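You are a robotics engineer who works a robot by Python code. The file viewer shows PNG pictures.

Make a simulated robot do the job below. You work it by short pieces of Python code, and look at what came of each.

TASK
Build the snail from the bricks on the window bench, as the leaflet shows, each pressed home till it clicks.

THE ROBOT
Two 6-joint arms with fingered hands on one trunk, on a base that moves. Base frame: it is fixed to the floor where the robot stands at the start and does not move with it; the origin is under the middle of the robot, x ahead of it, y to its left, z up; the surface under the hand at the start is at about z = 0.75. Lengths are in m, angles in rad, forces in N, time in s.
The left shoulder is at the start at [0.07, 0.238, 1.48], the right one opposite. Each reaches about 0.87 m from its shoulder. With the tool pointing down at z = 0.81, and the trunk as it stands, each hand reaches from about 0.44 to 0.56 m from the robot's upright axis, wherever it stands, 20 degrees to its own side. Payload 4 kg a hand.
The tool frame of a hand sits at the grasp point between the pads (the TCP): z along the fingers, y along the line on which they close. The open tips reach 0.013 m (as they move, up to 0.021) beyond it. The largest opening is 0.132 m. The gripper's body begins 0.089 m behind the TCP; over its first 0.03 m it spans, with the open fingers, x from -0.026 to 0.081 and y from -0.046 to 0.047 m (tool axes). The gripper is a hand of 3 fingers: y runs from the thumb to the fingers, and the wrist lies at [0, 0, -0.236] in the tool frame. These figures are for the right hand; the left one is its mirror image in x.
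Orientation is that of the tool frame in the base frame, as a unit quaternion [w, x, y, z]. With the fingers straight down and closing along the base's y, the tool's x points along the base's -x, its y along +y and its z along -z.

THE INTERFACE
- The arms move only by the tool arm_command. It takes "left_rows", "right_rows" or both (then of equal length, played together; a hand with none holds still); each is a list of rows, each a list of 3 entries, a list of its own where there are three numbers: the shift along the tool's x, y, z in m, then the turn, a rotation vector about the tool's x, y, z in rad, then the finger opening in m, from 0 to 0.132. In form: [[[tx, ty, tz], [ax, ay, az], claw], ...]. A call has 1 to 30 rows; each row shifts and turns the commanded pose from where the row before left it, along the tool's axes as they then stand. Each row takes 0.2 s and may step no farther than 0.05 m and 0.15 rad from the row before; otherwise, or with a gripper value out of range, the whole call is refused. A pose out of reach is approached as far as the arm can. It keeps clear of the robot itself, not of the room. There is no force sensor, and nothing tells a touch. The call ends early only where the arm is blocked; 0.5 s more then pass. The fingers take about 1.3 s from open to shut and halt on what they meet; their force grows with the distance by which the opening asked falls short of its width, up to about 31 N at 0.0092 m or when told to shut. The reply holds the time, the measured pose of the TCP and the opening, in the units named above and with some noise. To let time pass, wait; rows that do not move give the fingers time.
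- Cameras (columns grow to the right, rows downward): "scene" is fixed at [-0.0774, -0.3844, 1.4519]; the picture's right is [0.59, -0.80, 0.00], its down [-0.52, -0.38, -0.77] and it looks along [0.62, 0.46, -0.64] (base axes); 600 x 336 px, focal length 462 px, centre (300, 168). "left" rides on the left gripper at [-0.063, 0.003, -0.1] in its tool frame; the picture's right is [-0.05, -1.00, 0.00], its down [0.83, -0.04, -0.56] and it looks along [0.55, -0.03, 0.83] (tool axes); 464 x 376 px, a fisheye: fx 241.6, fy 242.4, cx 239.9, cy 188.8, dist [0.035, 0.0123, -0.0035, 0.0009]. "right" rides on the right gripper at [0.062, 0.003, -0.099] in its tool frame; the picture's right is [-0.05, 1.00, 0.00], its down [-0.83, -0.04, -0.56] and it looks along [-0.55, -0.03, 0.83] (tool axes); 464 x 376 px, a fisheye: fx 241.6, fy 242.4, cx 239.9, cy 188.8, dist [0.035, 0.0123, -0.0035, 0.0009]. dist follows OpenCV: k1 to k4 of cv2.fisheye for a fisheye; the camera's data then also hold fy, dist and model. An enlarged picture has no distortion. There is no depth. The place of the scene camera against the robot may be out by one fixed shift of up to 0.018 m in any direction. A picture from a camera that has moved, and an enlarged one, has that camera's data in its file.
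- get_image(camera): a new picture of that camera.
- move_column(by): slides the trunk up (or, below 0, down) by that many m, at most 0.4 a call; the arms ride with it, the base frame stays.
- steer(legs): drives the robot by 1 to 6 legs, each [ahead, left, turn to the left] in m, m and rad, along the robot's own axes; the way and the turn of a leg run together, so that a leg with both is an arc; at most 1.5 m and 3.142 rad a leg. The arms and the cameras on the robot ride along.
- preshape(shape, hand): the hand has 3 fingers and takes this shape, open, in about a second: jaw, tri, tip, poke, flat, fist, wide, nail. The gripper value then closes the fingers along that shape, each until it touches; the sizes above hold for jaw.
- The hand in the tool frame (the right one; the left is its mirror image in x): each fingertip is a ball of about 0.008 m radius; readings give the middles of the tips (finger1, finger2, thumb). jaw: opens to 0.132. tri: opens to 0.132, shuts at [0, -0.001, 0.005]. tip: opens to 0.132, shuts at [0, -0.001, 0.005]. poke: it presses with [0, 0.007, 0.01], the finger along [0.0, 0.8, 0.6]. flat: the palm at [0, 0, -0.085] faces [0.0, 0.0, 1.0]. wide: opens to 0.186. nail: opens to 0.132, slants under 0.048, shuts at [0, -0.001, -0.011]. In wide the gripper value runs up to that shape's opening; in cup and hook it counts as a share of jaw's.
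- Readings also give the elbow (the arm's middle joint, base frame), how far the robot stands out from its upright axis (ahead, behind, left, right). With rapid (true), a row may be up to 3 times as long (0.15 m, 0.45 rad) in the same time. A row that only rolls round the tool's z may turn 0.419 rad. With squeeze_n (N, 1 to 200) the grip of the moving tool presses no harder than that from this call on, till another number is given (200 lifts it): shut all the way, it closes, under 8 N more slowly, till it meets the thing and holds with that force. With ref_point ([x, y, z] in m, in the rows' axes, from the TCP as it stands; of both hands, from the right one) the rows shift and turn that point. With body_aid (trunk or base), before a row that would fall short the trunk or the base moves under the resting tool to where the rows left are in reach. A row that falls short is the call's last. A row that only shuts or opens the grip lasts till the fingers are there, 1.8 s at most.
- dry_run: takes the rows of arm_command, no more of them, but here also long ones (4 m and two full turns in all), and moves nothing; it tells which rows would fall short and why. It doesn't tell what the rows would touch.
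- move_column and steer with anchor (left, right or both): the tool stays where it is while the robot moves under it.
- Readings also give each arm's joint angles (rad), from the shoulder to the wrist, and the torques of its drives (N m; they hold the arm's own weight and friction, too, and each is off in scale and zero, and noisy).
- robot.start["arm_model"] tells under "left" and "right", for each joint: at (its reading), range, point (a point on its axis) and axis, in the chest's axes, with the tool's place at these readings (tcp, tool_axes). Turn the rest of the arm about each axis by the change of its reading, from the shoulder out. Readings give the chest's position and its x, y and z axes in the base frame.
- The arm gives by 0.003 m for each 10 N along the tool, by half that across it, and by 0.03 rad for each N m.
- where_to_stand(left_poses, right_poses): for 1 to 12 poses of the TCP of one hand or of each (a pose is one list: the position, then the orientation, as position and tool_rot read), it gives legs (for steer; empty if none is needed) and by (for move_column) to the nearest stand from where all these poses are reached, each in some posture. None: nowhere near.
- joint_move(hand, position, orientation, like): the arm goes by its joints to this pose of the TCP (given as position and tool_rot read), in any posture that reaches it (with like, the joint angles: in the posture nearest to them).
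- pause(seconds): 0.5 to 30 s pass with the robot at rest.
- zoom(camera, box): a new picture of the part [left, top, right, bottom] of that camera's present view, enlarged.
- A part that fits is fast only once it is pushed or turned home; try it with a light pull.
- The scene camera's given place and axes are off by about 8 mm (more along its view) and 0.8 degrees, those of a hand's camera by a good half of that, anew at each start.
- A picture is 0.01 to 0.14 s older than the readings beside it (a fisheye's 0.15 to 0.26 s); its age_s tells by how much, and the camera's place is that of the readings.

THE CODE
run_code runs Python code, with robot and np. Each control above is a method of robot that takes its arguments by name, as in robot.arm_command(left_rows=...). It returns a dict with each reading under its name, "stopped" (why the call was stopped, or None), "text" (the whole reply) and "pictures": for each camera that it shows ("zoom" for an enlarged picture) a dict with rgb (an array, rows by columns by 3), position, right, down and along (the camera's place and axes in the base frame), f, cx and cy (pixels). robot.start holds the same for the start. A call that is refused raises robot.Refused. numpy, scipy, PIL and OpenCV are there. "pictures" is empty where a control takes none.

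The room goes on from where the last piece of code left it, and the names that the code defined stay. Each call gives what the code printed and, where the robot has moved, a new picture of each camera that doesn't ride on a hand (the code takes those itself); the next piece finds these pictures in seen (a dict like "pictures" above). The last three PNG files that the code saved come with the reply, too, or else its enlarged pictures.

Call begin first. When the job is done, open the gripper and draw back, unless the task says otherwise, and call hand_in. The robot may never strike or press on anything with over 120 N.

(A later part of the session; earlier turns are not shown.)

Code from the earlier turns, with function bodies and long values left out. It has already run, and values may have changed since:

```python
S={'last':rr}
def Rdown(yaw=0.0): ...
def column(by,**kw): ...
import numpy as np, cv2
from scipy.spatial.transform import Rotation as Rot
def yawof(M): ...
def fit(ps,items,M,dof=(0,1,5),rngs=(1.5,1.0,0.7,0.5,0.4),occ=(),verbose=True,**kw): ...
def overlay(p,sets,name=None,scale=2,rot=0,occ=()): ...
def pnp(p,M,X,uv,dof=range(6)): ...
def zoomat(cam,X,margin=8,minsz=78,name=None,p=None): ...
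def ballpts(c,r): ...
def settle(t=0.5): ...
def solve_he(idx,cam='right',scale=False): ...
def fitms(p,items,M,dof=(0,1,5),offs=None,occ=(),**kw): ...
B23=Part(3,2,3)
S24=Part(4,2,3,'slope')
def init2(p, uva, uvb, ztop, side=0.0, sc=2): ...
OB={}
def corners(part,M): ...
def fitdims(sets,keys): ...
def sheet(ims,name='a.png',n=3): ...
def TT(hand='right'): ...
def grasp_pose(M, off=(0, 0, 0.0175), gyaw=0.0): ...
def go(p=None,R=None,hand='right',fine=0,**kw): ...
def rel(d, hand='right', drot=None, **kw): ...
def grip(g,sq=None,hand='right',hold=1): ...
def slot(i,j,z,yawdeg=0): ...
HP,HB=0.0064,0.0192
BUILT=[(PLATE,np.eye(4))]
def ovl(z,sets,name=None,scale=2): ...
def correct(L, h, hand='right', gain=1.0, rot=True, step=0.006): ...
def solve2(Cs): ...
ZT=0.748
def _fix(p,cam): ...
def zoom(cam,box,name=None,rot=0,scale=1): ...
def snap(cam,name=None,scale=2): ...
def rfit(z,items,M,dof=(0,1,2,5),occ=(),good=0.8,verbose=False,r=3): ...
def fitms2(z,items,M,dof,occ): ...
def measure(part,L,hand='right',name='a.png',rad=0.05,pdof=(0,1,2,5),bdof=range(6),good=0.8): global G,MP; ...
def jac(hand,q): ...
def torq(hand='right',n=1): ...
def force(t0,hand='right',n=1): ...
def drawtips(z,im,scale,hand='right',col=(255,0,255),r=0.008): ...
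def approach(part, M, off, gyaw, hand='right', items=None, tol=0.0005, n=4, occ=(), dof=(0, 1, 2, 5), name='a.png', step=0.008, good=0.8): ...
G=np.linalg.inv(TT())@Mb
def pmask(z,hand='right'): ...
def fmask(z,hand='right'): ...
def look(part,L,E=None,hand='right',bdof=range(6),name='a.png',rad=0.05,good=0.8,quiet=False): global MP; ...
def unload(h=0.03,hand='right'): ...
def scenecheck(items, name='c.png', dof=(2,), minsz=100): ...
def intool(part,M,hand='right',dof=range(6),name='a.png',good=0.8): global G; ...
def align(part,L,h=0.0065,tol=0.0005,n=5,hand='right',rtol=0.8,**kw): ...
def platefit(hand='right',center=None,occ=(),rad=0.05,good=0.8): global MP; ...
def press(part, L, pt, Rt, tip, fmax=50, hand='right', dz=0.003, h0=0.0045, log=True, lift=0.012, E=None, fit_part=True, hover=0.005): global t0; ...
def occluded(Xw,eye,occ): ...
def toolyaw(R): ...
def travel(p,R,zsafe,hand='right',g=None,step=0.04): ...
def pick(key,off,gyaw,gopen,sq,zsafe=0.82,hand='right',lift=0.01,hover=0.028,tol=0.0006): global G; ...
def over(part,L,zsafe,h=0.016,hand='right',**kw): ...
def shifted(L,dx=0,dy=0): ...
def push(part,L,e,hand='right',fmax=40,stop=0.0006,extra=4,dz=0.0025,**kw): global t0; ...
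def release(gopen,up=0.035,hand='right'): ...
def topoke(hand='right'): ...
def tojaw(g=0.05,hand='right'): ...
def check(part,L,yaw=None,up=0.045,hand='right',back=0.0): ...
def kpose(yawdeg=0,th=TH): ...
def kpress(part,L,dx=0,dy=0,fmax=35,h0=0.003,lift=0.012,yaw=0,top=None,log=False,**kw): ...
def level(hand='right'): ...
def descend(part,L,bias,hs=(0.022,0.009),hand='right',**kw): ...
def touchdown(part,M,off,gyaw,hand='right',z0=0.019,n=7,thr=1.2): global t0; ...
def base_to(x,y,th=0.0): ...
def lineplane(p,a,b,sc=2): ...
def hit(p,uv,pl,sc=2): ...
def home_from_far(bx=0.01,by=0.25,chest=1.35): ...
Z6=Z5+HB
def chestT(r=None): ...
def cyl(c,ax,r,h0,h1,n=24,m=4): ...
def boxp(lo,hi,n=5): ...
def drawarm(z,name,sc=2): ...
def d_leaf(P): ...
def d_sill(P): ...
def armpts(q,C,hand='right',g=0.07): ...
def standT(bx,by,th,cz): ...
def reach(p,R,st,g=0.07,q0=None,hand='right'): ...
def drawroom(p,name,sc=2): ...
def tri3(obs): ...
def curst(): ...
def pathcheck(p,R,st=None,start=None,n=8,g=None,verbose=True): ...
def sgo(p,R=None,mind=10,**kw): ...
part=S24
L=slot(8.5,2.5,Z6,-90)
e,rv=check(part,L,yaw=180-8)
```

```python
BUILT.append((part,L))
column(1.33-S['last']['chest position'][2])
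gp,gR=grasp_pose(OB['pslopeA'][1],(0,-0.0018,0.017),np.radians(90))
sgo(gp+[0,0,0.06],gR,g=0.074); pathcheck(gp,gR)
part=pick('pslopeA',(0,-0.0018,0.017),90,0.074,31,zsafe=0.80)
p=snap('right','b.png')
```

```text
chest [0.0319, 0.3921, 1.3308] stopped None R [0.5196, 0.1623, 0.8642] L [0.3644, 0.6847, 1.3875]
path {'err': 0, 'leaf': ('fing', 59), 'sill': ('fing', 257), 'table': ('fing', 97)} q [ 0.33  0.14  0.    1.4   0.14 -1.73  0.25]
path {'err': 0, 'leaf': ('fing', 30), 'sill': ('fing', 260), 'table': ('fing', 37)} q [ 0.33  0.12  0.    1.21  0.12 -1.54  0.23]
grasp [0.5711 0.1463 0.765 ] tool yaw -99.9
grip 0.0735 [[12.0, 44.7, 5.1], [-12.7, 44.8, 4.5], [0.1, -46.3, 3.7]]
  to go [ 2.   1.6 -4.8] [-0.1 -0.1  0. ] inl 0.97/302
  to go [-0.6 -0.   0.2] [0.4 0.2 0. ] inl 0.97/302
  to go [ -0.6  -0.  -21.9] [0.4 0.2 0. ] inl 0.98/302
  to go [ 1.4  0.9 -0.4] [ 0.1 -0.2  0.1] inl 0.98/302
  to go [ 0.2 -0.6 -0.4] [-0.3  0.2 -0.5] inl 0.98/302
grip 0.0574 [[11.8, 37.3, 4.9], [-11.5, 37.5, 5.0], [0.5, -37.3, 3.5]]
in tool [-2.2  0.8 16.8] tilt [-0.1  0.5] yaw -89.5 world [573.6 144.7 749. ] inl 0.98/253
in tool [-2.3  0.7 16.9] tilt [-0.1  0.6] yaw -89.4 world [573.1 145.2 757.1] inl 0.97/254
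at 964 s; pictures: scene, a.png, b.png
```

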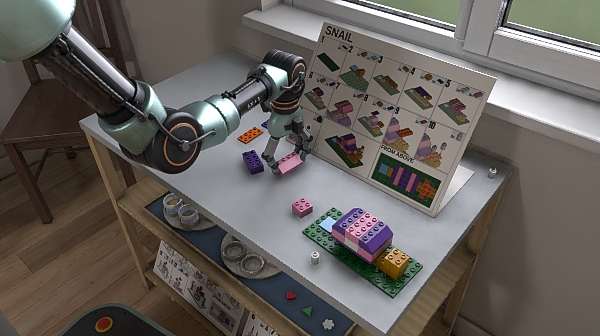

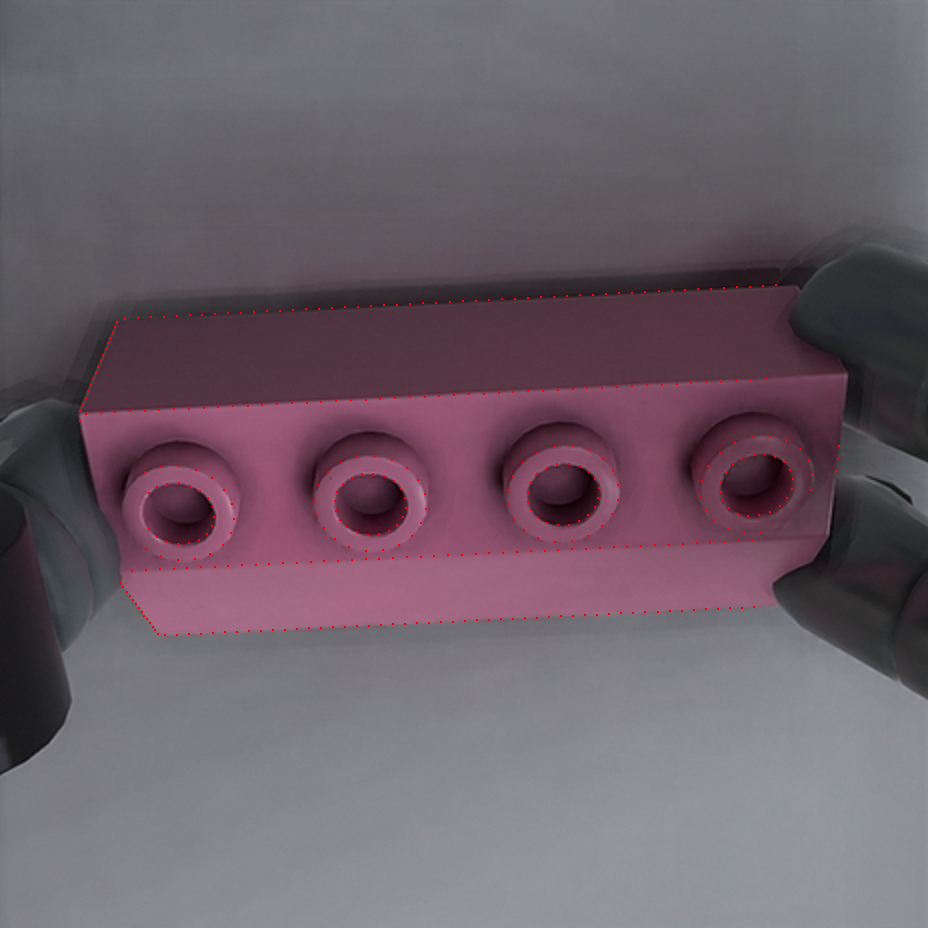

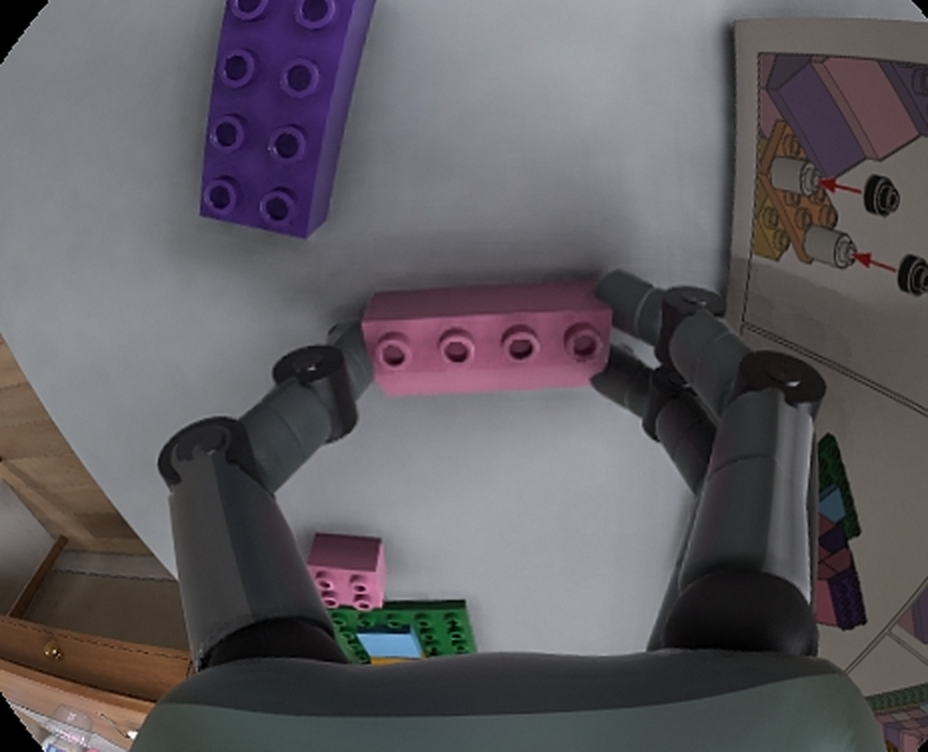

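```python
Z7=Z6+HB
sgo([0.55,0.145,0.83],step=0.02)
column(1.385-S['last']['chest position'][2])
sgo([0.50,0.15,0.90])
base_to(0.0,0.23,0.0)
M=intool(part,TT('right')@G)
L=slot(7.5,2.5,Z7,-90)
e,rv=over(part,L,0.89,h=0.016)
e,rv=align(part,L,h=0.0062,n=4)
```

```text
path {'err': 0, 'leaf': ('fing', 59), 'sill': ('palm', 281), 'table': ('fing', 53)} q [ 0.25  0.16  0.    1.51  0.16 -1.77  0.26]
chest [0.0322, 0.3914, 1.3826] stopped None R [0.5501, 0.1463, 0.8857] L [0.3655, 0.6852, 1.442]
path {'err': 0, 'leaf': ('fing', 136), 'sill': ('fing', 310), 'table': ('fing', 159)} q [ 0.11  0.16  0.    1.76  0.18 -1.86  0.3 ]
base [-0.0035, 0.2333, 0.004] stopped None R [0.4415, -0.056, 0.8997] L [0.3607, 0.4904, 1.4434] out [0.515, 0.258, 0.397, 0.349]
in tool [-2.3  0.7 17. ] tilt [-0.   0.6] yaw -89.4 world [441.7 -58.4 882.7] inl 0.94/254
tool yaw -96.9 [ 0.4641 -0.1302  0.835 ]
err [-0.7   0.75 15.91] rot [-0.1 -0.  -0. ] | inl 0.91/509 0.91/844 | plate [ 467.4 -116.5  747.7] -97.63 | G [-2.3  0.7 17. ]
err [-0.41 -0.71  5.79] rot [0.1  0.03 0.11] | inl 0.92/508 0.88/929 | plate [ 467.1 -116.5  747.8] -97.63 | G [-2.3  0.7 17.1]
err [-0.18  0.36  5.97] rot [0.14 0.02 0.12] | inl 0.92/508 0.91/922 | plate [ 468.1 -116.6  748.4] -97.63 | G [-2.4  0.8 17.1]
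at 976 s; pictures: scene, a.png
```

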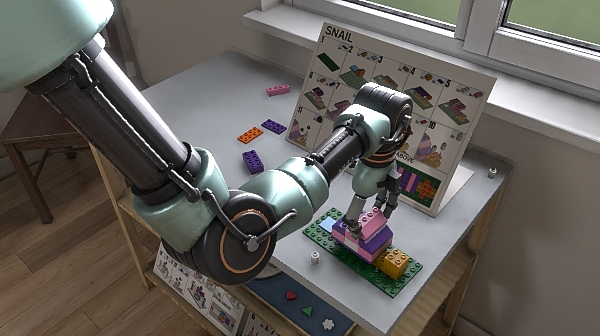

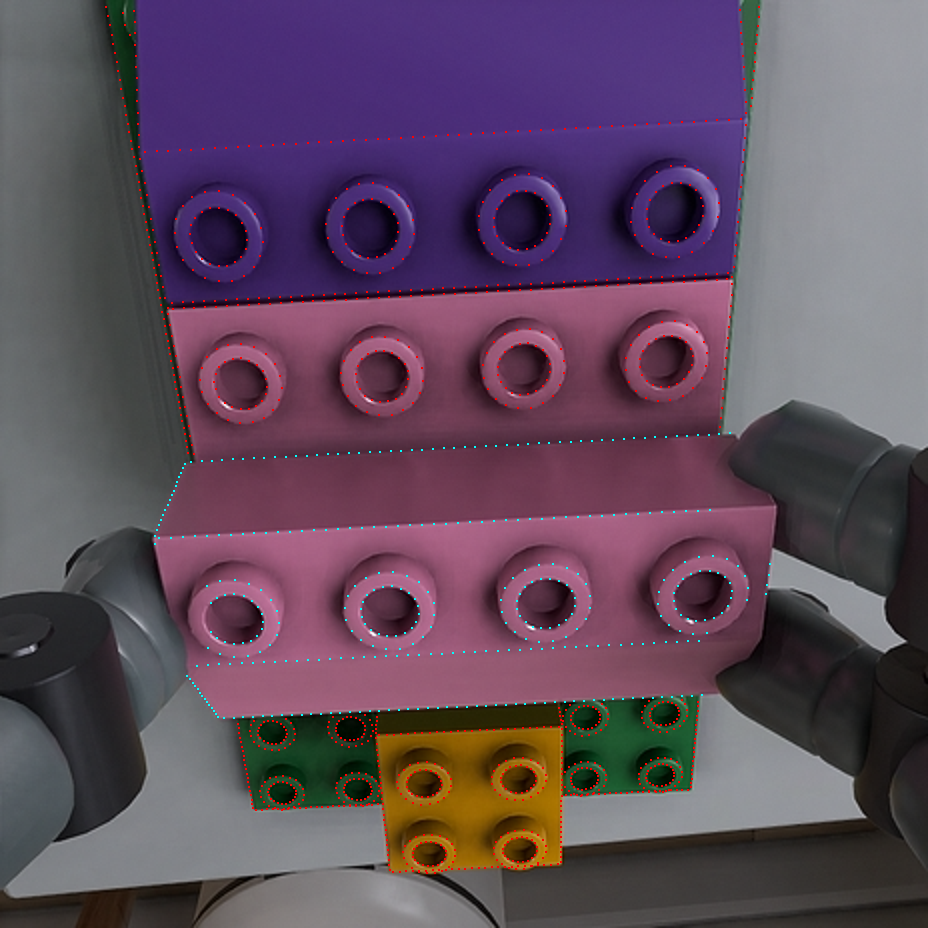

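```python
e,rv=push(part,L,e,fmax=32,stop=0.0008,extra=6,dz=0.003)
if abs(e[2])<0.0005:
    release(0.08,up=0.04)
    e,rv=check(part,L)
    z=scenecheck([(part,L)],dof=(2,3,4))
```

```text
err [0.47 0.41 3.89] rot [0.14 0.03 0.12] | inl 0.91/508 0.89/932 | plate [ 467.4 -115.9  747.9] -97.62 | G [-2.4  0.8 17.1]
     F [ 0.2  0.5 -0.1]
err [0.08 0.03 3.19] rot [ 0.2  -0.1   0.11] | inl 0.91/507 0.89/942 | plate [ 467.6 -116.9  747.3] -97.72 | G [-2.4  0.8 16.9]
     F [0.5 0.2 3.9]
err [0.01 0.1  3.27] rot [ 0.1  -0.11  0.12] | inl 0.89/507 0.90/939 | plate [ 467.5 -116.9  747.1] -97.83 | G [-2.4  0.8 16.8]
     F [ 0.  -0.3  7.1]
err [-0.06  0.08  3.05] rot [ 0.12 -0.46  0.1 ] | inl 0.87/503 0.90/936 | plate [ 467.  -116.   748.3] -97.68 | G [-2.4  0.6 16.3]
     F [-1.6 -0.2 13. ]
err [-0.08  0.05  2.88] rot [ 0.07 -0.8   0.05] | inl 0.83/501 0.89/941 | plate [ 467.3 -117.1  747.8] -97.69 | G [-2.4  0.6 15.9]
     F [-1.5 -0.3 17.4]
err [ 0.11 -0.   -0.11] rot [ 0.15 -0.74  0.05] | inl 0.93/500 0.89/937 | plate [ 467.4 -115.9  747.9] -97.68 | G [-2.4  0.7 16.1]
     F [-0.6  0.9 17.7]
err [ 0.15  0.07 -0.53] rot [-0.01 -0.11  0.14] | inl 0.91/492 0.88/938 | plate [ 467.2 -115.9  748.1] -97.64 | G [-2.4  0.7 15.8]
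     F [-0.8 -0.3 22.8]
err [ 0.03  0.06 -0.18] rot [0.1  0.04 0.12] | inl 0.91/491 0.90/943 | plate [ 466.8 -116.6  747.4] -97.73 | G [-2.4  0.6 15.4]
     F [-0.9 -1.  26.7]
     unloaded F [-2.1 -0.9  7.1]
grip 0.078 [[12.5, 49.1, 5.2], [-12.4, 48.4, 5.1], [0.2, -49.0, 3.5]]
look [ 0.    0.   -0.26] rot [-0.17 -0.17 -0.  ] | inl 0.98/604 0.89/1147 | plate [ 467.8 -117.5  749. ] -97.67
scene plate [ 466.4 -116.6  749. ] inl 0.61
   scene: height 0.08 tilt [-0.06  0.58  0.  ] inl 0.61/314
at 990 s; pictures: scene, a.png, c.png
```

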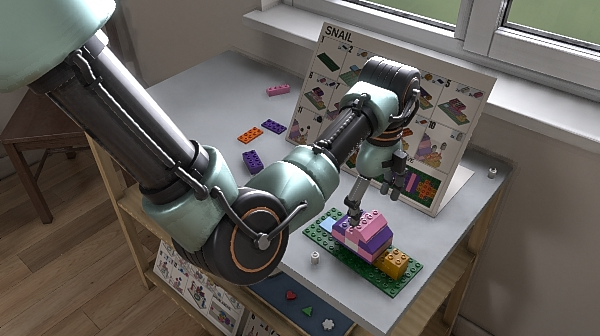

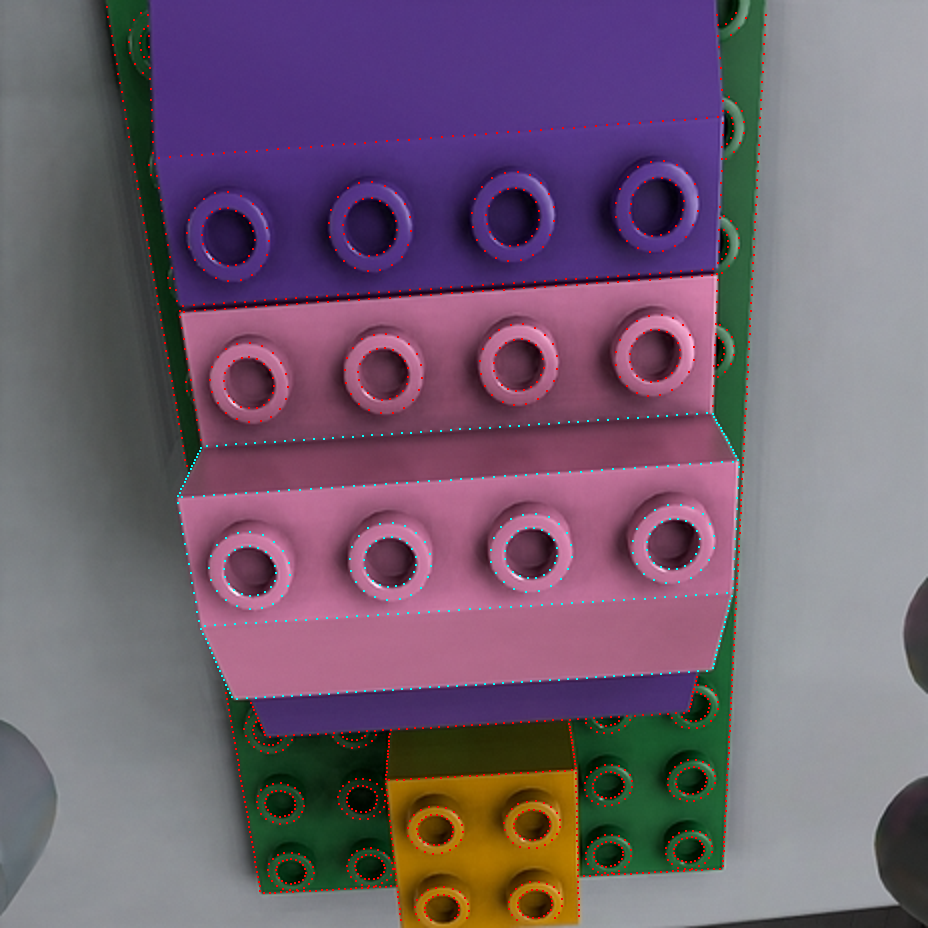

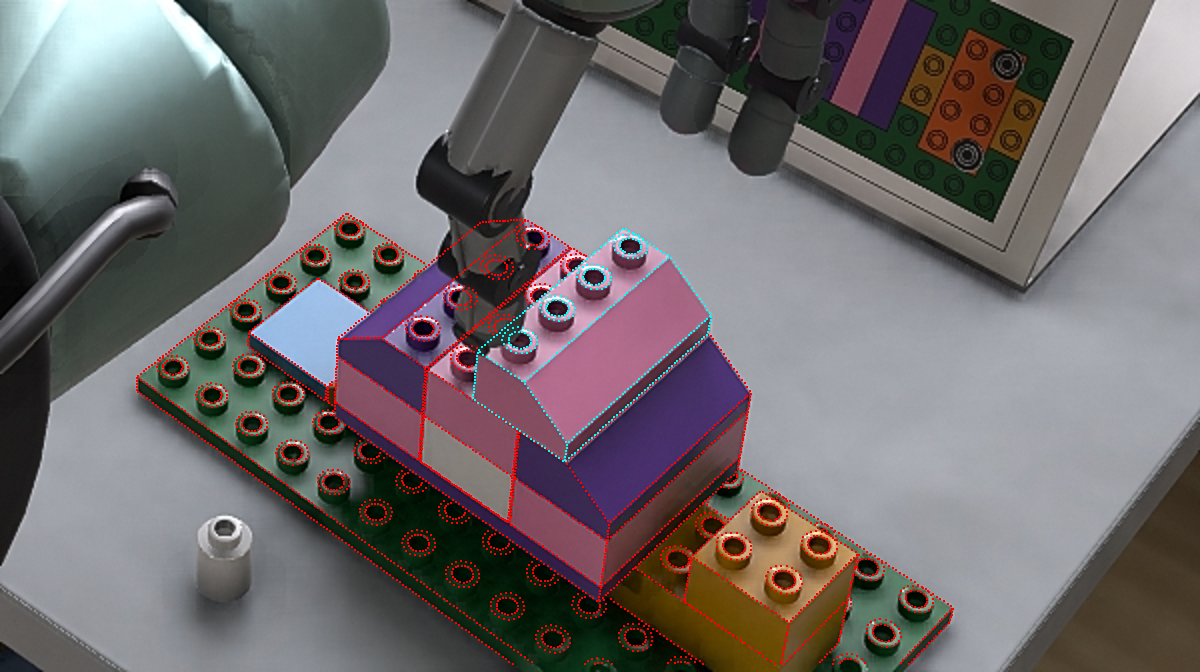

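```python
BUILT.append((part,L))
gp,gR=grasp_pose(OB['pslopeB'][1],(0,-0.0018,0.017),np.radians(-90))
for st in [(0.07,0.55,0.35,1.15),(0.07,0.60,0.35,1.15),(0.07,0.62,0.35,1.12),(0.075,0.65,0.35,1.15)]:
    q,er,a,b,c=reach(gp,gR,st); print(st,np.round(q,2),'err %.1f'%(er*1000),a,b,c)
sgo([0.48,-0.02,0.91],Rdown(np.radians(-140)))
base_to(0.03,0.60,0.35)
base_to(0.07,0.60,0.35)
sgo([0.72,0.44,0.98],gR)
```

```text
(0.07, 0.55, 0.35, 1.15) [ 1.07  0.29  0.    0.49  0.14 -1.58  0.66] err 0.0 ('palm', 123) ('fing', 24) ('fing', 37)
(0.07, 0.6, 0.35, 1.15) [ 1.04  0.37  0.    0.51  0.18 -1.58  0.59] err 0.0 ('palm', 123) ('fing', 24) ('fing', 37)
(0.07, 0.62, 0.35, 1.12) [ 1.03  0.42  0.    0.61  0.21 -1.68  0.58] err 0.0 ('palm', 123) ('fing', 24) ('fing', 37)
(0.075, 0.65, 0.35, 1.15) [ 1.01  0.46  0.    0.54  0.24 -1.6   0.53] err 0.0 ('palm', 123) ('fing', 24) ('fing', 37)
path {'err': 0, 'leaf': ('fing', 161), 'sill': ('fing', 341), 'table': ('fing', 159)} q [ 0.24  0.04  0.    1.64  0.04 -1.88  0.88]
base [0.0322, 0.6004, 0.35] stopped None R [0.5695, 0.526, 0.9103] L [0.2853, 0.965, 1.4423] out [0.557, 0.252, 0.4, 0.318]
base [0.0695, 0.5939, 0.344] stopped None R [0.6108, 0.5258, 0.9091] L [0.3279, 0.9637, 1.442] out [0.559, 0.253, 0.397, 0.319]
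path {'err': 0, 'leaf': ('fing', 178), 'sill': ('fing', 160), 'table': ('fing', 190)} q [ 0.55  0.3   0.    1.34  0.26 -1.91  0.84]
at 1000 s; pictures: scene
```

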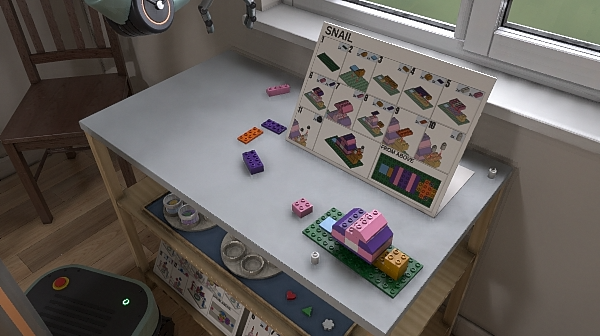

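```python
column(1.23-S['last']['chest position'][2])
sgo([0.785,0.40,0.81],gR,g=0.074)
column(1.155-S['last']['chest position'][2],anchor='right')
sgo(gp+[-0.005,0,0.032],gR)
p=snap('right'); drawroom(p,'b.png')
z=fmask(zoomat('right',corners(*OB['pslopeB']),margin=14,p=p),'right'); M=rfit(z,S24,OB['pslopeB'][1],r=6); ovl(z,[(S24,M)],'a.png'); print(M[:3,3],np.degrees(yawof(M)),fit.q['inl'])
print(S['last']['left_elbow'],S['last']['right_elbow'])
```

```text
chest [0.0731, 0.5964, 1.2299] stopped None R [0.7194, 0.4366, 0.8287] L [0.3238, 0.9631, 1.2895]
path {'err': 0, 'leaf': ('palm', 130), 'sill': ('fing', 59), 'table': ('fing', 82)} q [ 0.78  0.34  0.    0.89  0.24 -1.69  0.69]
chest [0.0736, 0.5967, 1.1559] stopped None R [0.7831, 0.3997, 0.8085] L [0.3259, 0.9627, 1.2161]
path {'err': 0, 'leaf': ('palm', 118), 'sill': ('fing', 22), 'table': ('fing', 69)} q [ 1.01  0.37  0.    0.65  0.19 -1.69  0.62]
[0.8319 0.3868 0.748 ] -32.82392651540066 0.9758620689655172
[-0.0035, 0.9256, 0.8486] [0.5066, 0.3714, 1.0135]
at 1006 s; pictures: scene, b.png, a.png
```

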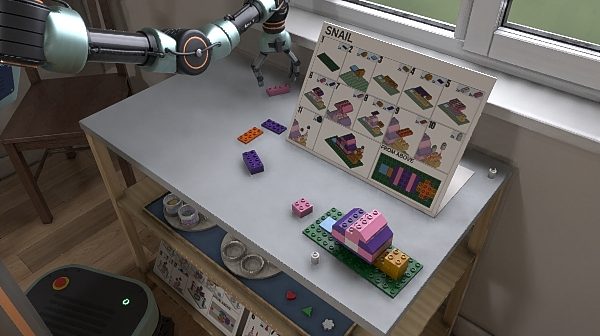

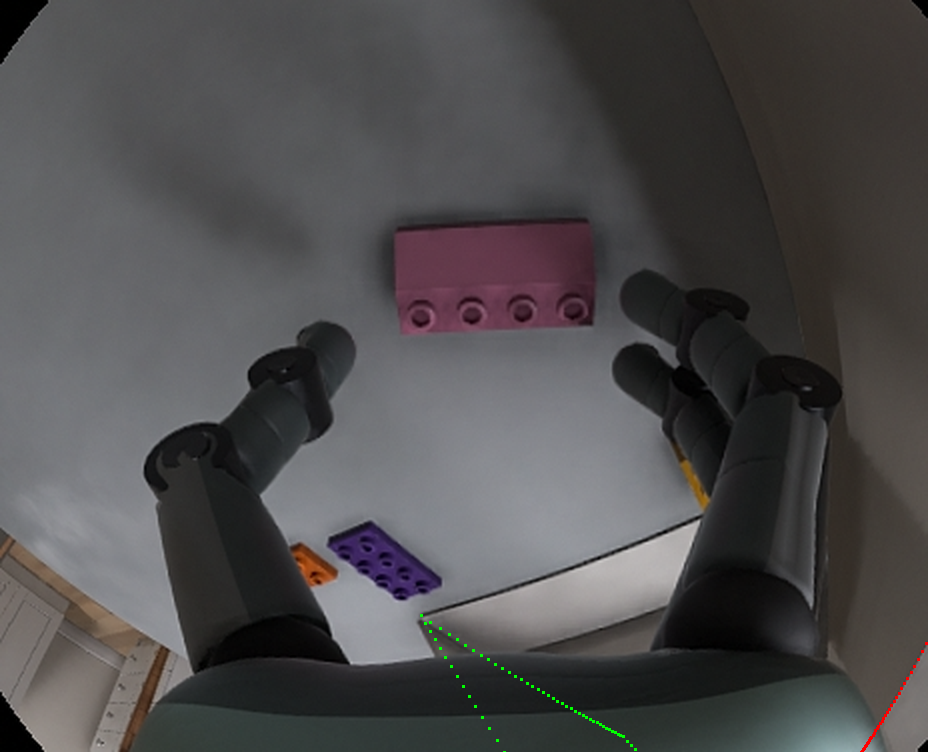

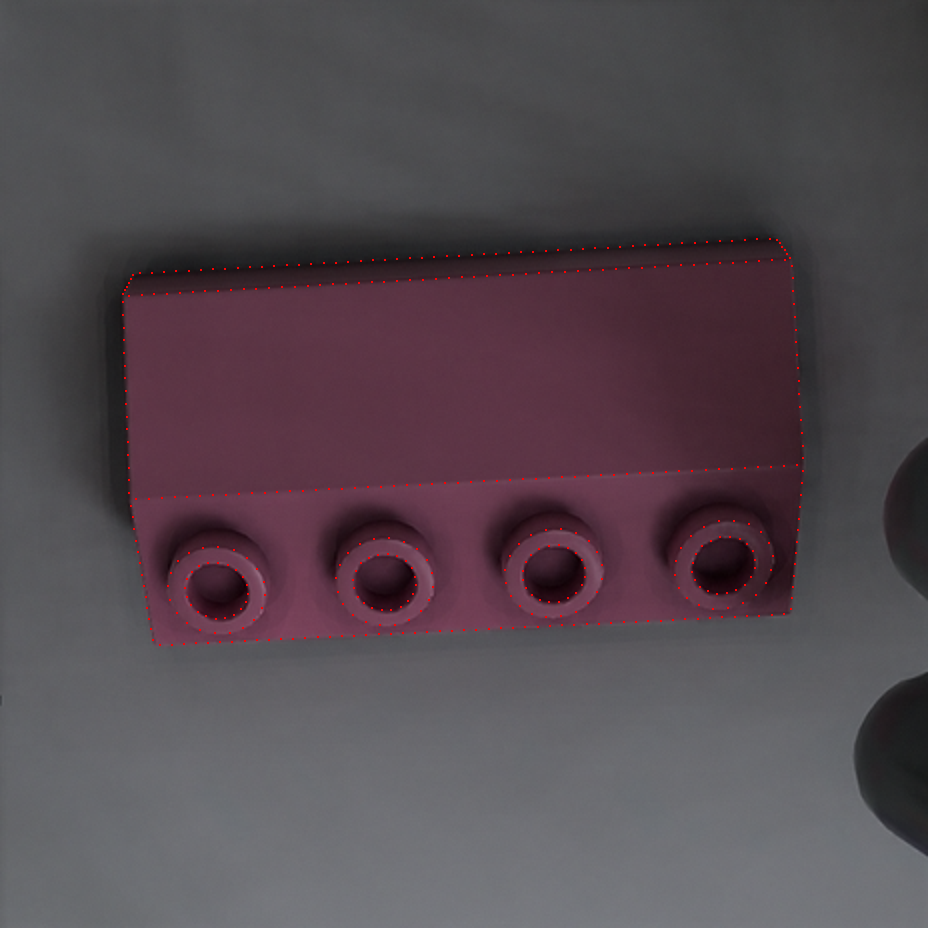

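```python
OB['pslopeB']=[S24,M]; part=S24; off=np.array([0,-0.0018,0.017]); gy=np.radians(-90)
gp,gR=grasp_pose(M,off,gy); pathcheck(gp,gR)
M=approach(part,M,off+[0,0,0.022],gy,n=1,tol=0.001)
M=approach(part,M,off,gy,n=3,tol=0.0006)
if S['bad']: raise RuntimeError('short')
grip(0.0,31); settle(); M=intool(part,M)
rel([0,0,0.01],step=0.005); settle(); M=intool(part,TT('right')@G)
sgo([0.775,0.41,0.79],step=0.012)
column(0.2)
M=intool(part,TT('right')@G)
```

```text
path {'err': 0, 'leaf': ('palm', 119), 'sill': ('fing', 18), 'table': ('fing', 37)} q [ 1.11  0.34  0.    0.37  0.15 -1.51  0.6 ]
  to go [ 6.6  2.7 -9.9] [-0.1  0.1 -0.3] inl 0.98/290
  to go [-0.5  0.2 -0.8] [-0.1  0.1 -0.3] inl 0.92/290
  to go [ -0.5   0.2 -22.8] [-0.1  0.1 -0.3] inl 0.93/290
  to go [ 0.4  0.7 -1.1] [-0.1 -0.1  0.3] inl 0.93/290
  to go [ 0.2 -0.  -0. ] [-0.1 -0.1  0.3] inl 0.93/290
grip 0.0574 [[12.2, 37.9, 4.6], [-11.8, 38.6, 5.1], [-0.3, -36.7, 3.5]]
in tool [ 2.2  1.1 16.5] tilt [-0.5  0.2] yaw 89.9 world [831.4 386.1 748.7] inl 0.91/256
in tool [ 1.9  1.  16.6] tilt [-0.1  0.3] yaw 90.0 world [833.1 387.8 758.1] inl 0.98/256
path {'err': 0, 'leaf': ('palm', 126), 'sill': ('cam', 32), 'table': ('fing', 49)} q [ 0.77  0.35  0.    1.08  0.26 -1.87  0.75]
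chest [0.0747, 0.5974, 1.3542] stopped None R [0.7759, 0.4096, 0.9894] L [0.3246, 0.9631, 1.4129]
in tool [ 1.9  1.  16.7] tilt [0.1 0.5] yaw 90.1 world [777.8 410.6 972.7] inl 0.95/256
at 1020 s; pictures: scene, a.png
```

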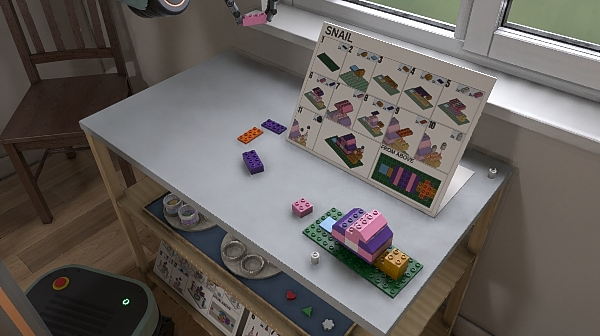

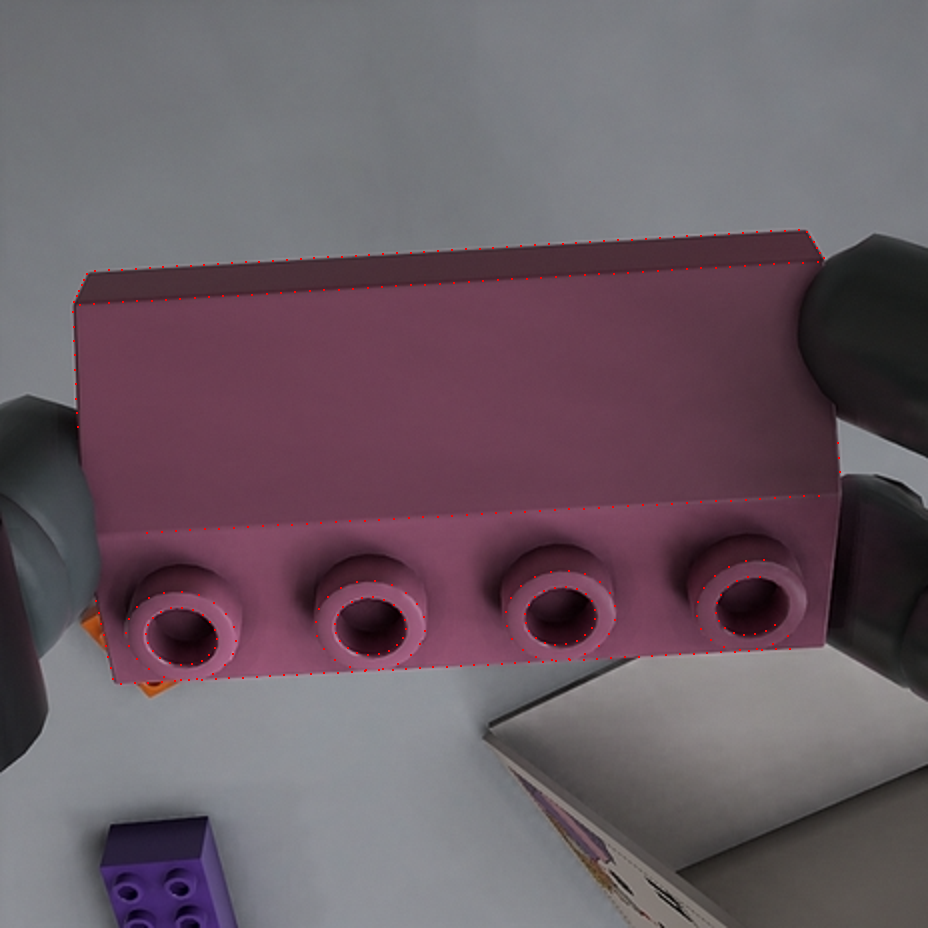

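```python
column(1.385-S['last']['chest position'][2])
sgo([0.72,0.44,0.93])
sgo([0.60,0.50,0.905],Rdown(np.radians(-80)))
base_to(0.0,0.53,0.0)
base_to(0.0,0.25,0.0)
M=intool(part,TT('right')@G)
L=slot(5.5,2.5,Z7,90)
e,rv=over(part,shifted(L,-1.5),0.90,h=0.03)
e,rv=descend(part,L,(-1.5,0),hs=(0.022,0.014,0.009))
```

```text
chest [0.0753, 0.5973, 1.3841] stopped None R [0.7757, 0.4104, 1.0201] L [0.326, 0.964, 1.4439]
path {'err': 0, 'leaf': ('fing', 165), 'sill': ('fing', 151), 'table': ('fing', 202)} q [ 0.52  0.27  0.    1.23  0.24 -1.77  0.83]
path {'err': 0, 'leaf': ('fing', 196), 'sill': ('fing', 173), 'table': ('fing', 177)} q [ 0.19  0.08  0.    1.68  0.08 -1.87  0.18]
base [0.002, 0.5285, 0.0] stopped None R [0.4683, 0.2601, 0.9032] L [0.3649, 0.792, 1.446] out [0.538, 0.256, 0.399, 0.322]
base [0.0015, 0.254, 0.001] stopped None R [0.4662, -0.0194, 0.9029] L [0.3627, 0.5119, 1.4457] out [0.538, 0.255, 0.398, 0.323]
in tool [ 1.9  1.  16.8] tilt [0.3 0.3] yaw 90.1 world [467.5 -17.8 886.1] inl 0.80/248
tool yaw -97.6 [ 0.4688 -0.1021  0.8362]
err [ 0.81 -0.83 31.93] rot [-0.06  0.03  0.1 ] | inl 0.80/496 0.90/981 | plate [ 467.3 -115.9  746.7] -97.78 | G [ 1.9  1.  16.9]
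err [ 0.53 -1.58 23.41] rot [ 0.1  -0.04  0.18] | inl 0.75/496 0.86/848 | plate [ 468.  -115.8  748.2] -97.79 | G [ 1.9  1.  16.8]
err [ 0.59  0.73 21.45] rot [-0.04  0.02  0.1 ] | inl 0.75/496 0.82/882 | plate [ 467.3 -115.3  748.5] -97.79 | G [ 1.9  1.  16.9]
err [-0.4   0.33 14.13] rot [-0.06 -0.04 -0.33] | inl 0.77/496 0.85/938 | plate [ 466.4 -116.6  748.3] -97.62 | G [ 1.9  1.  16.9]
err [-0.36 -0.19  9.02] rot [-0.09 -0.02  0.16] | inl 0.80/496 0.85/1026 | plate [ 467.7 -117.   747.2] -97.66 | G [ 1.9  1.  16.9]
err [0.3  0.36 6.08] rot [0.31 0.3  0.2 ] | inl 0.78/496 0.85/1070 | plate [ 466.3 -116.4  746.5] -97.63 | G [ 1.9  1.  16.9]
at 1040 s; pictures: scene, a.png
```

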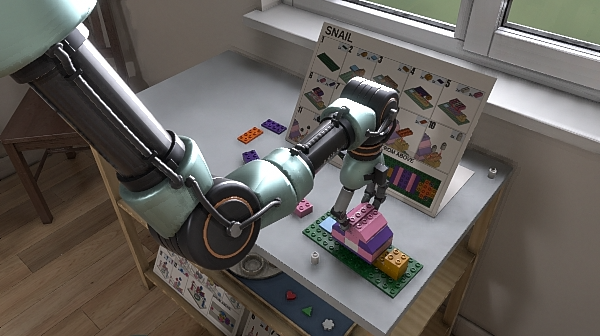

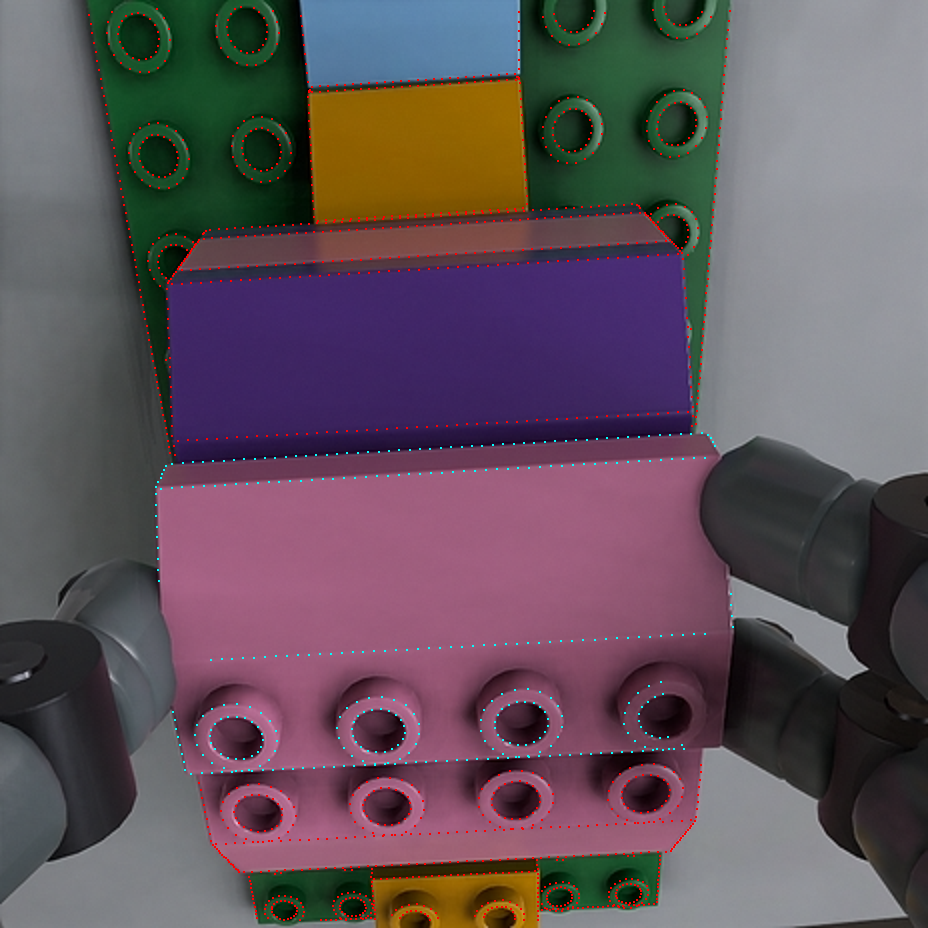

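```python
e,rv=push(part,L,e,fmax=32,stop=0.0008,extra=6,dz=0.003)
if abs(e[2])<0.0006:
    release(0.08,up=0.04)
    e,rv=check(part,L)
    z=scenecheck([(part,L)],dof=(2,3,4))
```

```text
err [-0.12 -0.08  3.98] rot [0.29 0.29 0.15] | inl 0.78/495 0.88/969 | plate [ 466.7 -117.1  748.8] -97.59 | G [ 1.8  1.1 16.9]
     F [0.7 0.1 0.7]
err [-0.04 -0.1   3.69] rot [ 0.21  0.06 -0.05] | inl 0.76/496 0.87/1054 | plate [ 466.8 -116.8  748.9] -97.57 | G [ 1.8  1.  16.8]
     F [-0.7 -1.6  2.5]
err [-0.08 -0.06  3.45] rot [ 0.21  0.19 -0.05] | inl 0.78/496 0.86/1065 | plate [ 466.6 -116.4  748. ] -97.5 | G [ 1.8  0.9 16.6]
     F [-1.4 -0.3  5.5]
err [-0.12 -0.04  3.28] rot [ 0.31  0.21 -0.02] | inl 0.79/498 0.83/1058 | plate [ 467.2 -116.9  747.9] -97.53 | G [ 1.9  0.8 16.2]
     F [-3.  -0.3 12.7]
err [-0.04  0.02  3.08] rot [ 0.28  0.3  -0.09] | inl 0.77/495 0.88/1051 | plate [ 467.2 -116.8  748. ] -97.5 | G [ 1.8  0.8 16. ]
     F [-1.9 -1.  15. ]
err [-0.11 -0.01  2.83] rot [ 0.32  0.36 -0.05] | inl 0.78/496 0.83/1065 | plate [ 466.6 -116.7  747.4] -97.53 | G [ 1.9  0.9 15.8]
     F [-1.  -0.4 20.8]
err [-0.   -0.02  0.06] rot [-0.01  0.23 -0.2 ] | inl 0.79/494 0.87/1077 | plate [ 467.4 -115.9  747.9] -97.5 | G [ 1.7  1.  15.8]
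     F [-0.3 -1.5 21.3]
err [ 0.06 -0.05 -0.04] rot [-0.08  0.22 -0.15] | inl 0.80/490 0.89/1090 | plate [ 467.4 -115.9  747.9] -97.7 | G [ 1.7  1.  15.5]
     F [-1.1  0.1 24.5]
err [ 0.04 -0.   -0.03] rot [-0.23  0.15 -0.2 ] | inl 0.79/490 0.88/1110 | plate [ 466.3 -116.5  747.5] -97.53 | G [ 1.8  1.  14.8]
     F [-1.1 -0.  29.4]
     unloaded F [0.1 0.7 1.2]
grip 0.0785 [[12.0, 48.7, 4.9], [-12.1, 47.9, 5.4], [0.0, -49.4, 3.7]]
look [-0.   -0.    0.08] rot [ 0.25 -0.15 -0.  ] | inl 0.86/580 0.89/1015 | plate [ 463.6 -116.6  749.1] -97.4
scene plate [ 463.  -116.6  749.1] inl 0.61
   scene: height -0.20 tilt [-0.24 -0.47 -0.  ] inl 0.75/280
at 1056 s; pictures: scene, a.png, c.png
```

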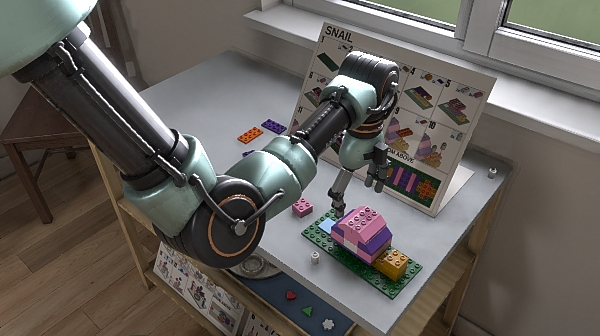

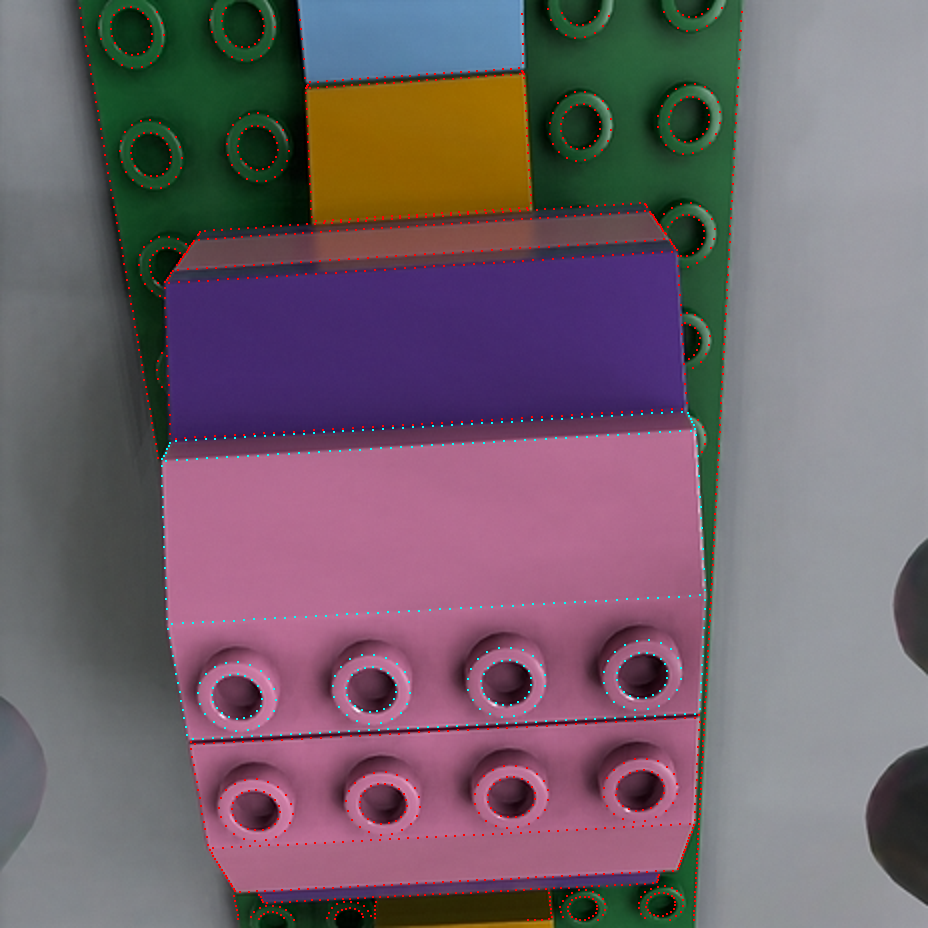

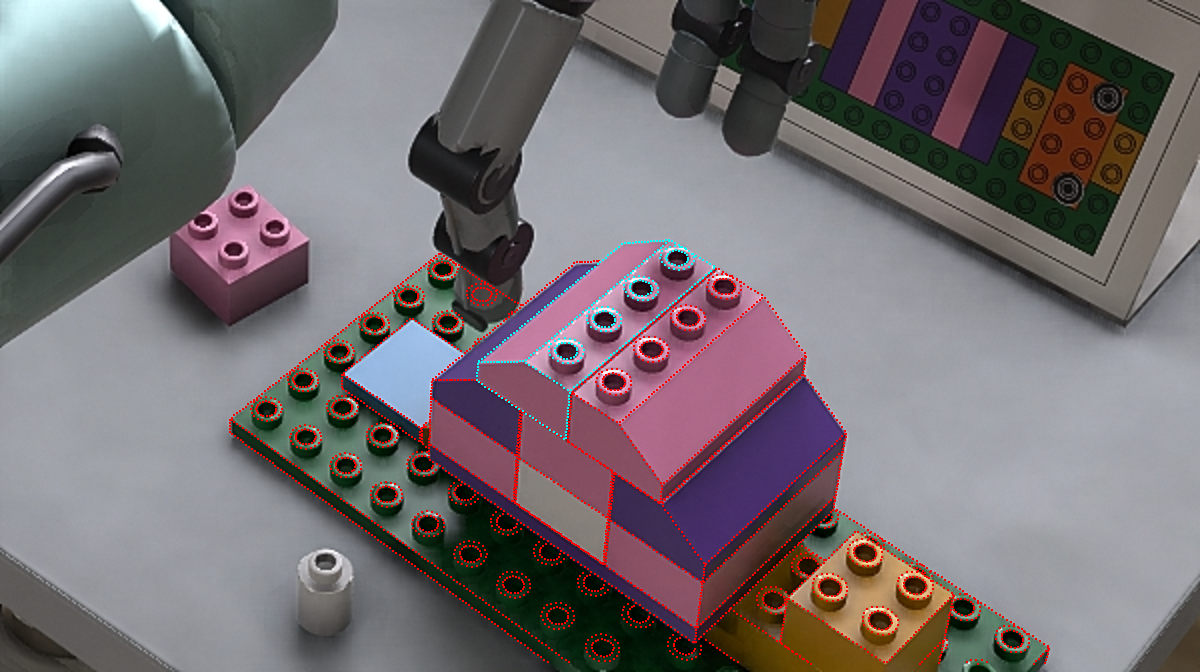

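```python
BUILT.append((part,L))
def leanR(yawdeg,ax,ay):
    # wrist shifted toward -X by ax and toward +Y by ay (degrees)
    up=np.array([-np.tan(np.radians(ax)),np.tan(np.radians(ay)),1.]); up/=np.linalg.norm(up)
    v=np.cross([0,0,1.],up); s=np.linalg.norm(v); Rl=Rot.from_rotvec(v/s*np.arcsin(s)).as_matrix() if s>1e-9 else np.eye(3)
    return Rl@Rdown(np.radians(yawdeg))
print(OB['or23'][1][:3,3])
pt=np.array([0.866,0.2506,ZT+0.021])
for ax,ay in [(8,8),(10,10),(12,8),(12,12),(15,10),(20,12)]:
    for st in [(0.065,0.50,0.35,1.15),(0.065,0.55,0.35,1.15)]:
        q,er,a,b,c=reach(pt,leanR(-92,ax,ay),st,g=0.042); print(ax,ay,st,np.round(q,2),'err %.1f'%(er*1000),a,b,c)
```

```text
[0.8599 0.2506 0.748 ]
8 8 (0.065, 0.5, 0.35, 1.15) [ 1.22  0.36  0.    0.19 -0.02 -1.29  0.06] err 1.1 ('wrist', 25) ('fing', 4) ('fing', 30)
8 8 (0.065, 0.55, 0.35, 1.15) [ 1.2   0.44  0.    0.19  0.02 -1.27 -0.02] err 3.1 ('wrist', 27) ('fing', 6) ('fing', 30)
10 10 (0.065, 0.5, 0.35, 1.15) [ 1.07  0.36  0.    0.45 -0.01 -1.39  0.08] err 0.0 ('wrist', 31) ('fing', 7) ('fing', 28)
10 10 (0.065, 0.55, 0.35, 1.15) [ 1.09  0.43  0.    0.39  0.03 -1.34  0.01] err 0.0 ('wrist', 33) ('fing', 7) ('fing', 28)
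12 8 (0.065, 0.5, 0.35, 1.15) [ 0.99  0.38  0.    0.6   0.06 -1.42  0.08] err 0.0 ('wrist', 23) ('fing', 10) ('fing', 27)
12 8 (0.065, 0.55, 0.35, 1.15) [ 1.    0.46  0.    0.55  0.11 -1.38  0.01] err 0.0 ('wrist', 25) ('fing', 10) ('fing', 27)
12 12 (0.065, 0.5, 0.35, 1.15) [ 1.    0.35  0.    0.58 -0.03 -1.42  0.11] err 0.0 ('wrist', 37) ('fing', 10) ('fing', 25)
12 12 (0.065, 0.55, 0.35, 1.15) [ 1.    0.43  0.    0.55  0.02 -1.38  0.04] err 0.0 ('wrist', 38) ('fing', 10) ('fing', 25)
15 10 (0.065, 0.5, 0.35, 1.15) [ 0.91  0.37  0.    0.73  0.04 -1.43  0.11] err 0.0 ('wrist', 28) ('fing', 14) ('fing', 23)
15 10 (0.065, 0.55, 0.35, 1.15) [ 0.9   0.46  0.    0.71  0.1  -1.4   0.05] err 0.0 ('wrist', 29) ('fing', 14) ('fing', 23)
20 12 (0.065, 0.5, 0.35, 1.15) [ 0.8   0.37  0.    0.9   0.02 -1.41  0.15] err 0.0 ('wrist', 33) ('fing', 21) ('fing', 18)
20 12 (0.065, 0.55, 0.35, 1.15) [ 0.78  0.46  0.    0.88  0.1  -1.38  0.1 ] err 0.0 ('wrist', 34) ('fing', 21) ('fing', 18)
at 1056 s; pictures: none, as the robot has not moved
```

```python
sgo([0.48,-0.02,0.92],Rdown(np.radians(-112)))
base_to(0.02,0.53,0.35)
base_to(0.065,0.53,0.35)
sgo([0.72,0.37,0.98],leanR(-92,11,6),g=0.046)
column(1.23-S['last']['chest position'][2])
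sgo([0.81,0.32,0.81])
column(1.155-S['last']['chest position'][2],anchor='right')
sgo([0.83,0.28,0.805])
p=snap('right'); drawroom(p,'b.png')
z=fmask(zoomat('right',corners(*OB['or23']),margin=14,p=p),'right'); M=rfit(z,B23,OB['or23'][1],r=8); ovl(z,[(B23,M)],'a.png'); print(M[:3,3],np.degrees(yawof(M)),fit.q['inl'])
```

```text
path {'err': 0, 'leaf': ('fing', 162), 'sill': ('fing', 339), 'table': ('fing', 159)} q [ 0.23  0.1   0.    1.67  0.11 -1.9   0.4 ]
base [0.0183, 0.5275, 0.348] stopped None R [0.5641, 0.4364, 0.9195] L [0.2695, 0.8944, 1.4454] out [0.556, 0.258, 0.399, 0.324]
base [0.0657, 0.5329, 0.35] stopped None R [0.6134, 0.4391, 0.9197] L [0.3174, 0.8985, 1.4452] out [0.557, 0.252, 0.399, 0.324]
path {'err': 0, 'leaf': ('fing', 143), 'sill': ('fing', 169), 'table': ('fing', 197)} q [ 0.43  0.27  0.    1.53  0.1  -1.81  0.32]
chest [0.0666, 0.5313, 1.2306] stopped None R [0.7182, 0.371, 0.8264] L [0.3153, 0.8981, 1.292]
path {'err': 0, 'leaf': ('palm', 66), 'sill': ('fing', 57), 'table': ('fing', 69)} q [ 0.69  0.35  0.    1.01  0.13 -1.56  0.19]
chest [0.0676, 0.5315, 1.1556] stopped None R [0.8089, 0.3202, 0.8081] L [0.315, 0.8981, 1.2158]
path {'err': 0, 'leaf': ('palm', 29), 'sill': ('fing', 36), 'table': ('fing', 64)} q [ 0.81  0.44  0.    1.    0.18 -1.67  0.12]
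[0.8651 0.2527 0.7486] 87.7817944965175 0.944954128440367
at 1072 s; pictures: scene, b.png, a.png
```

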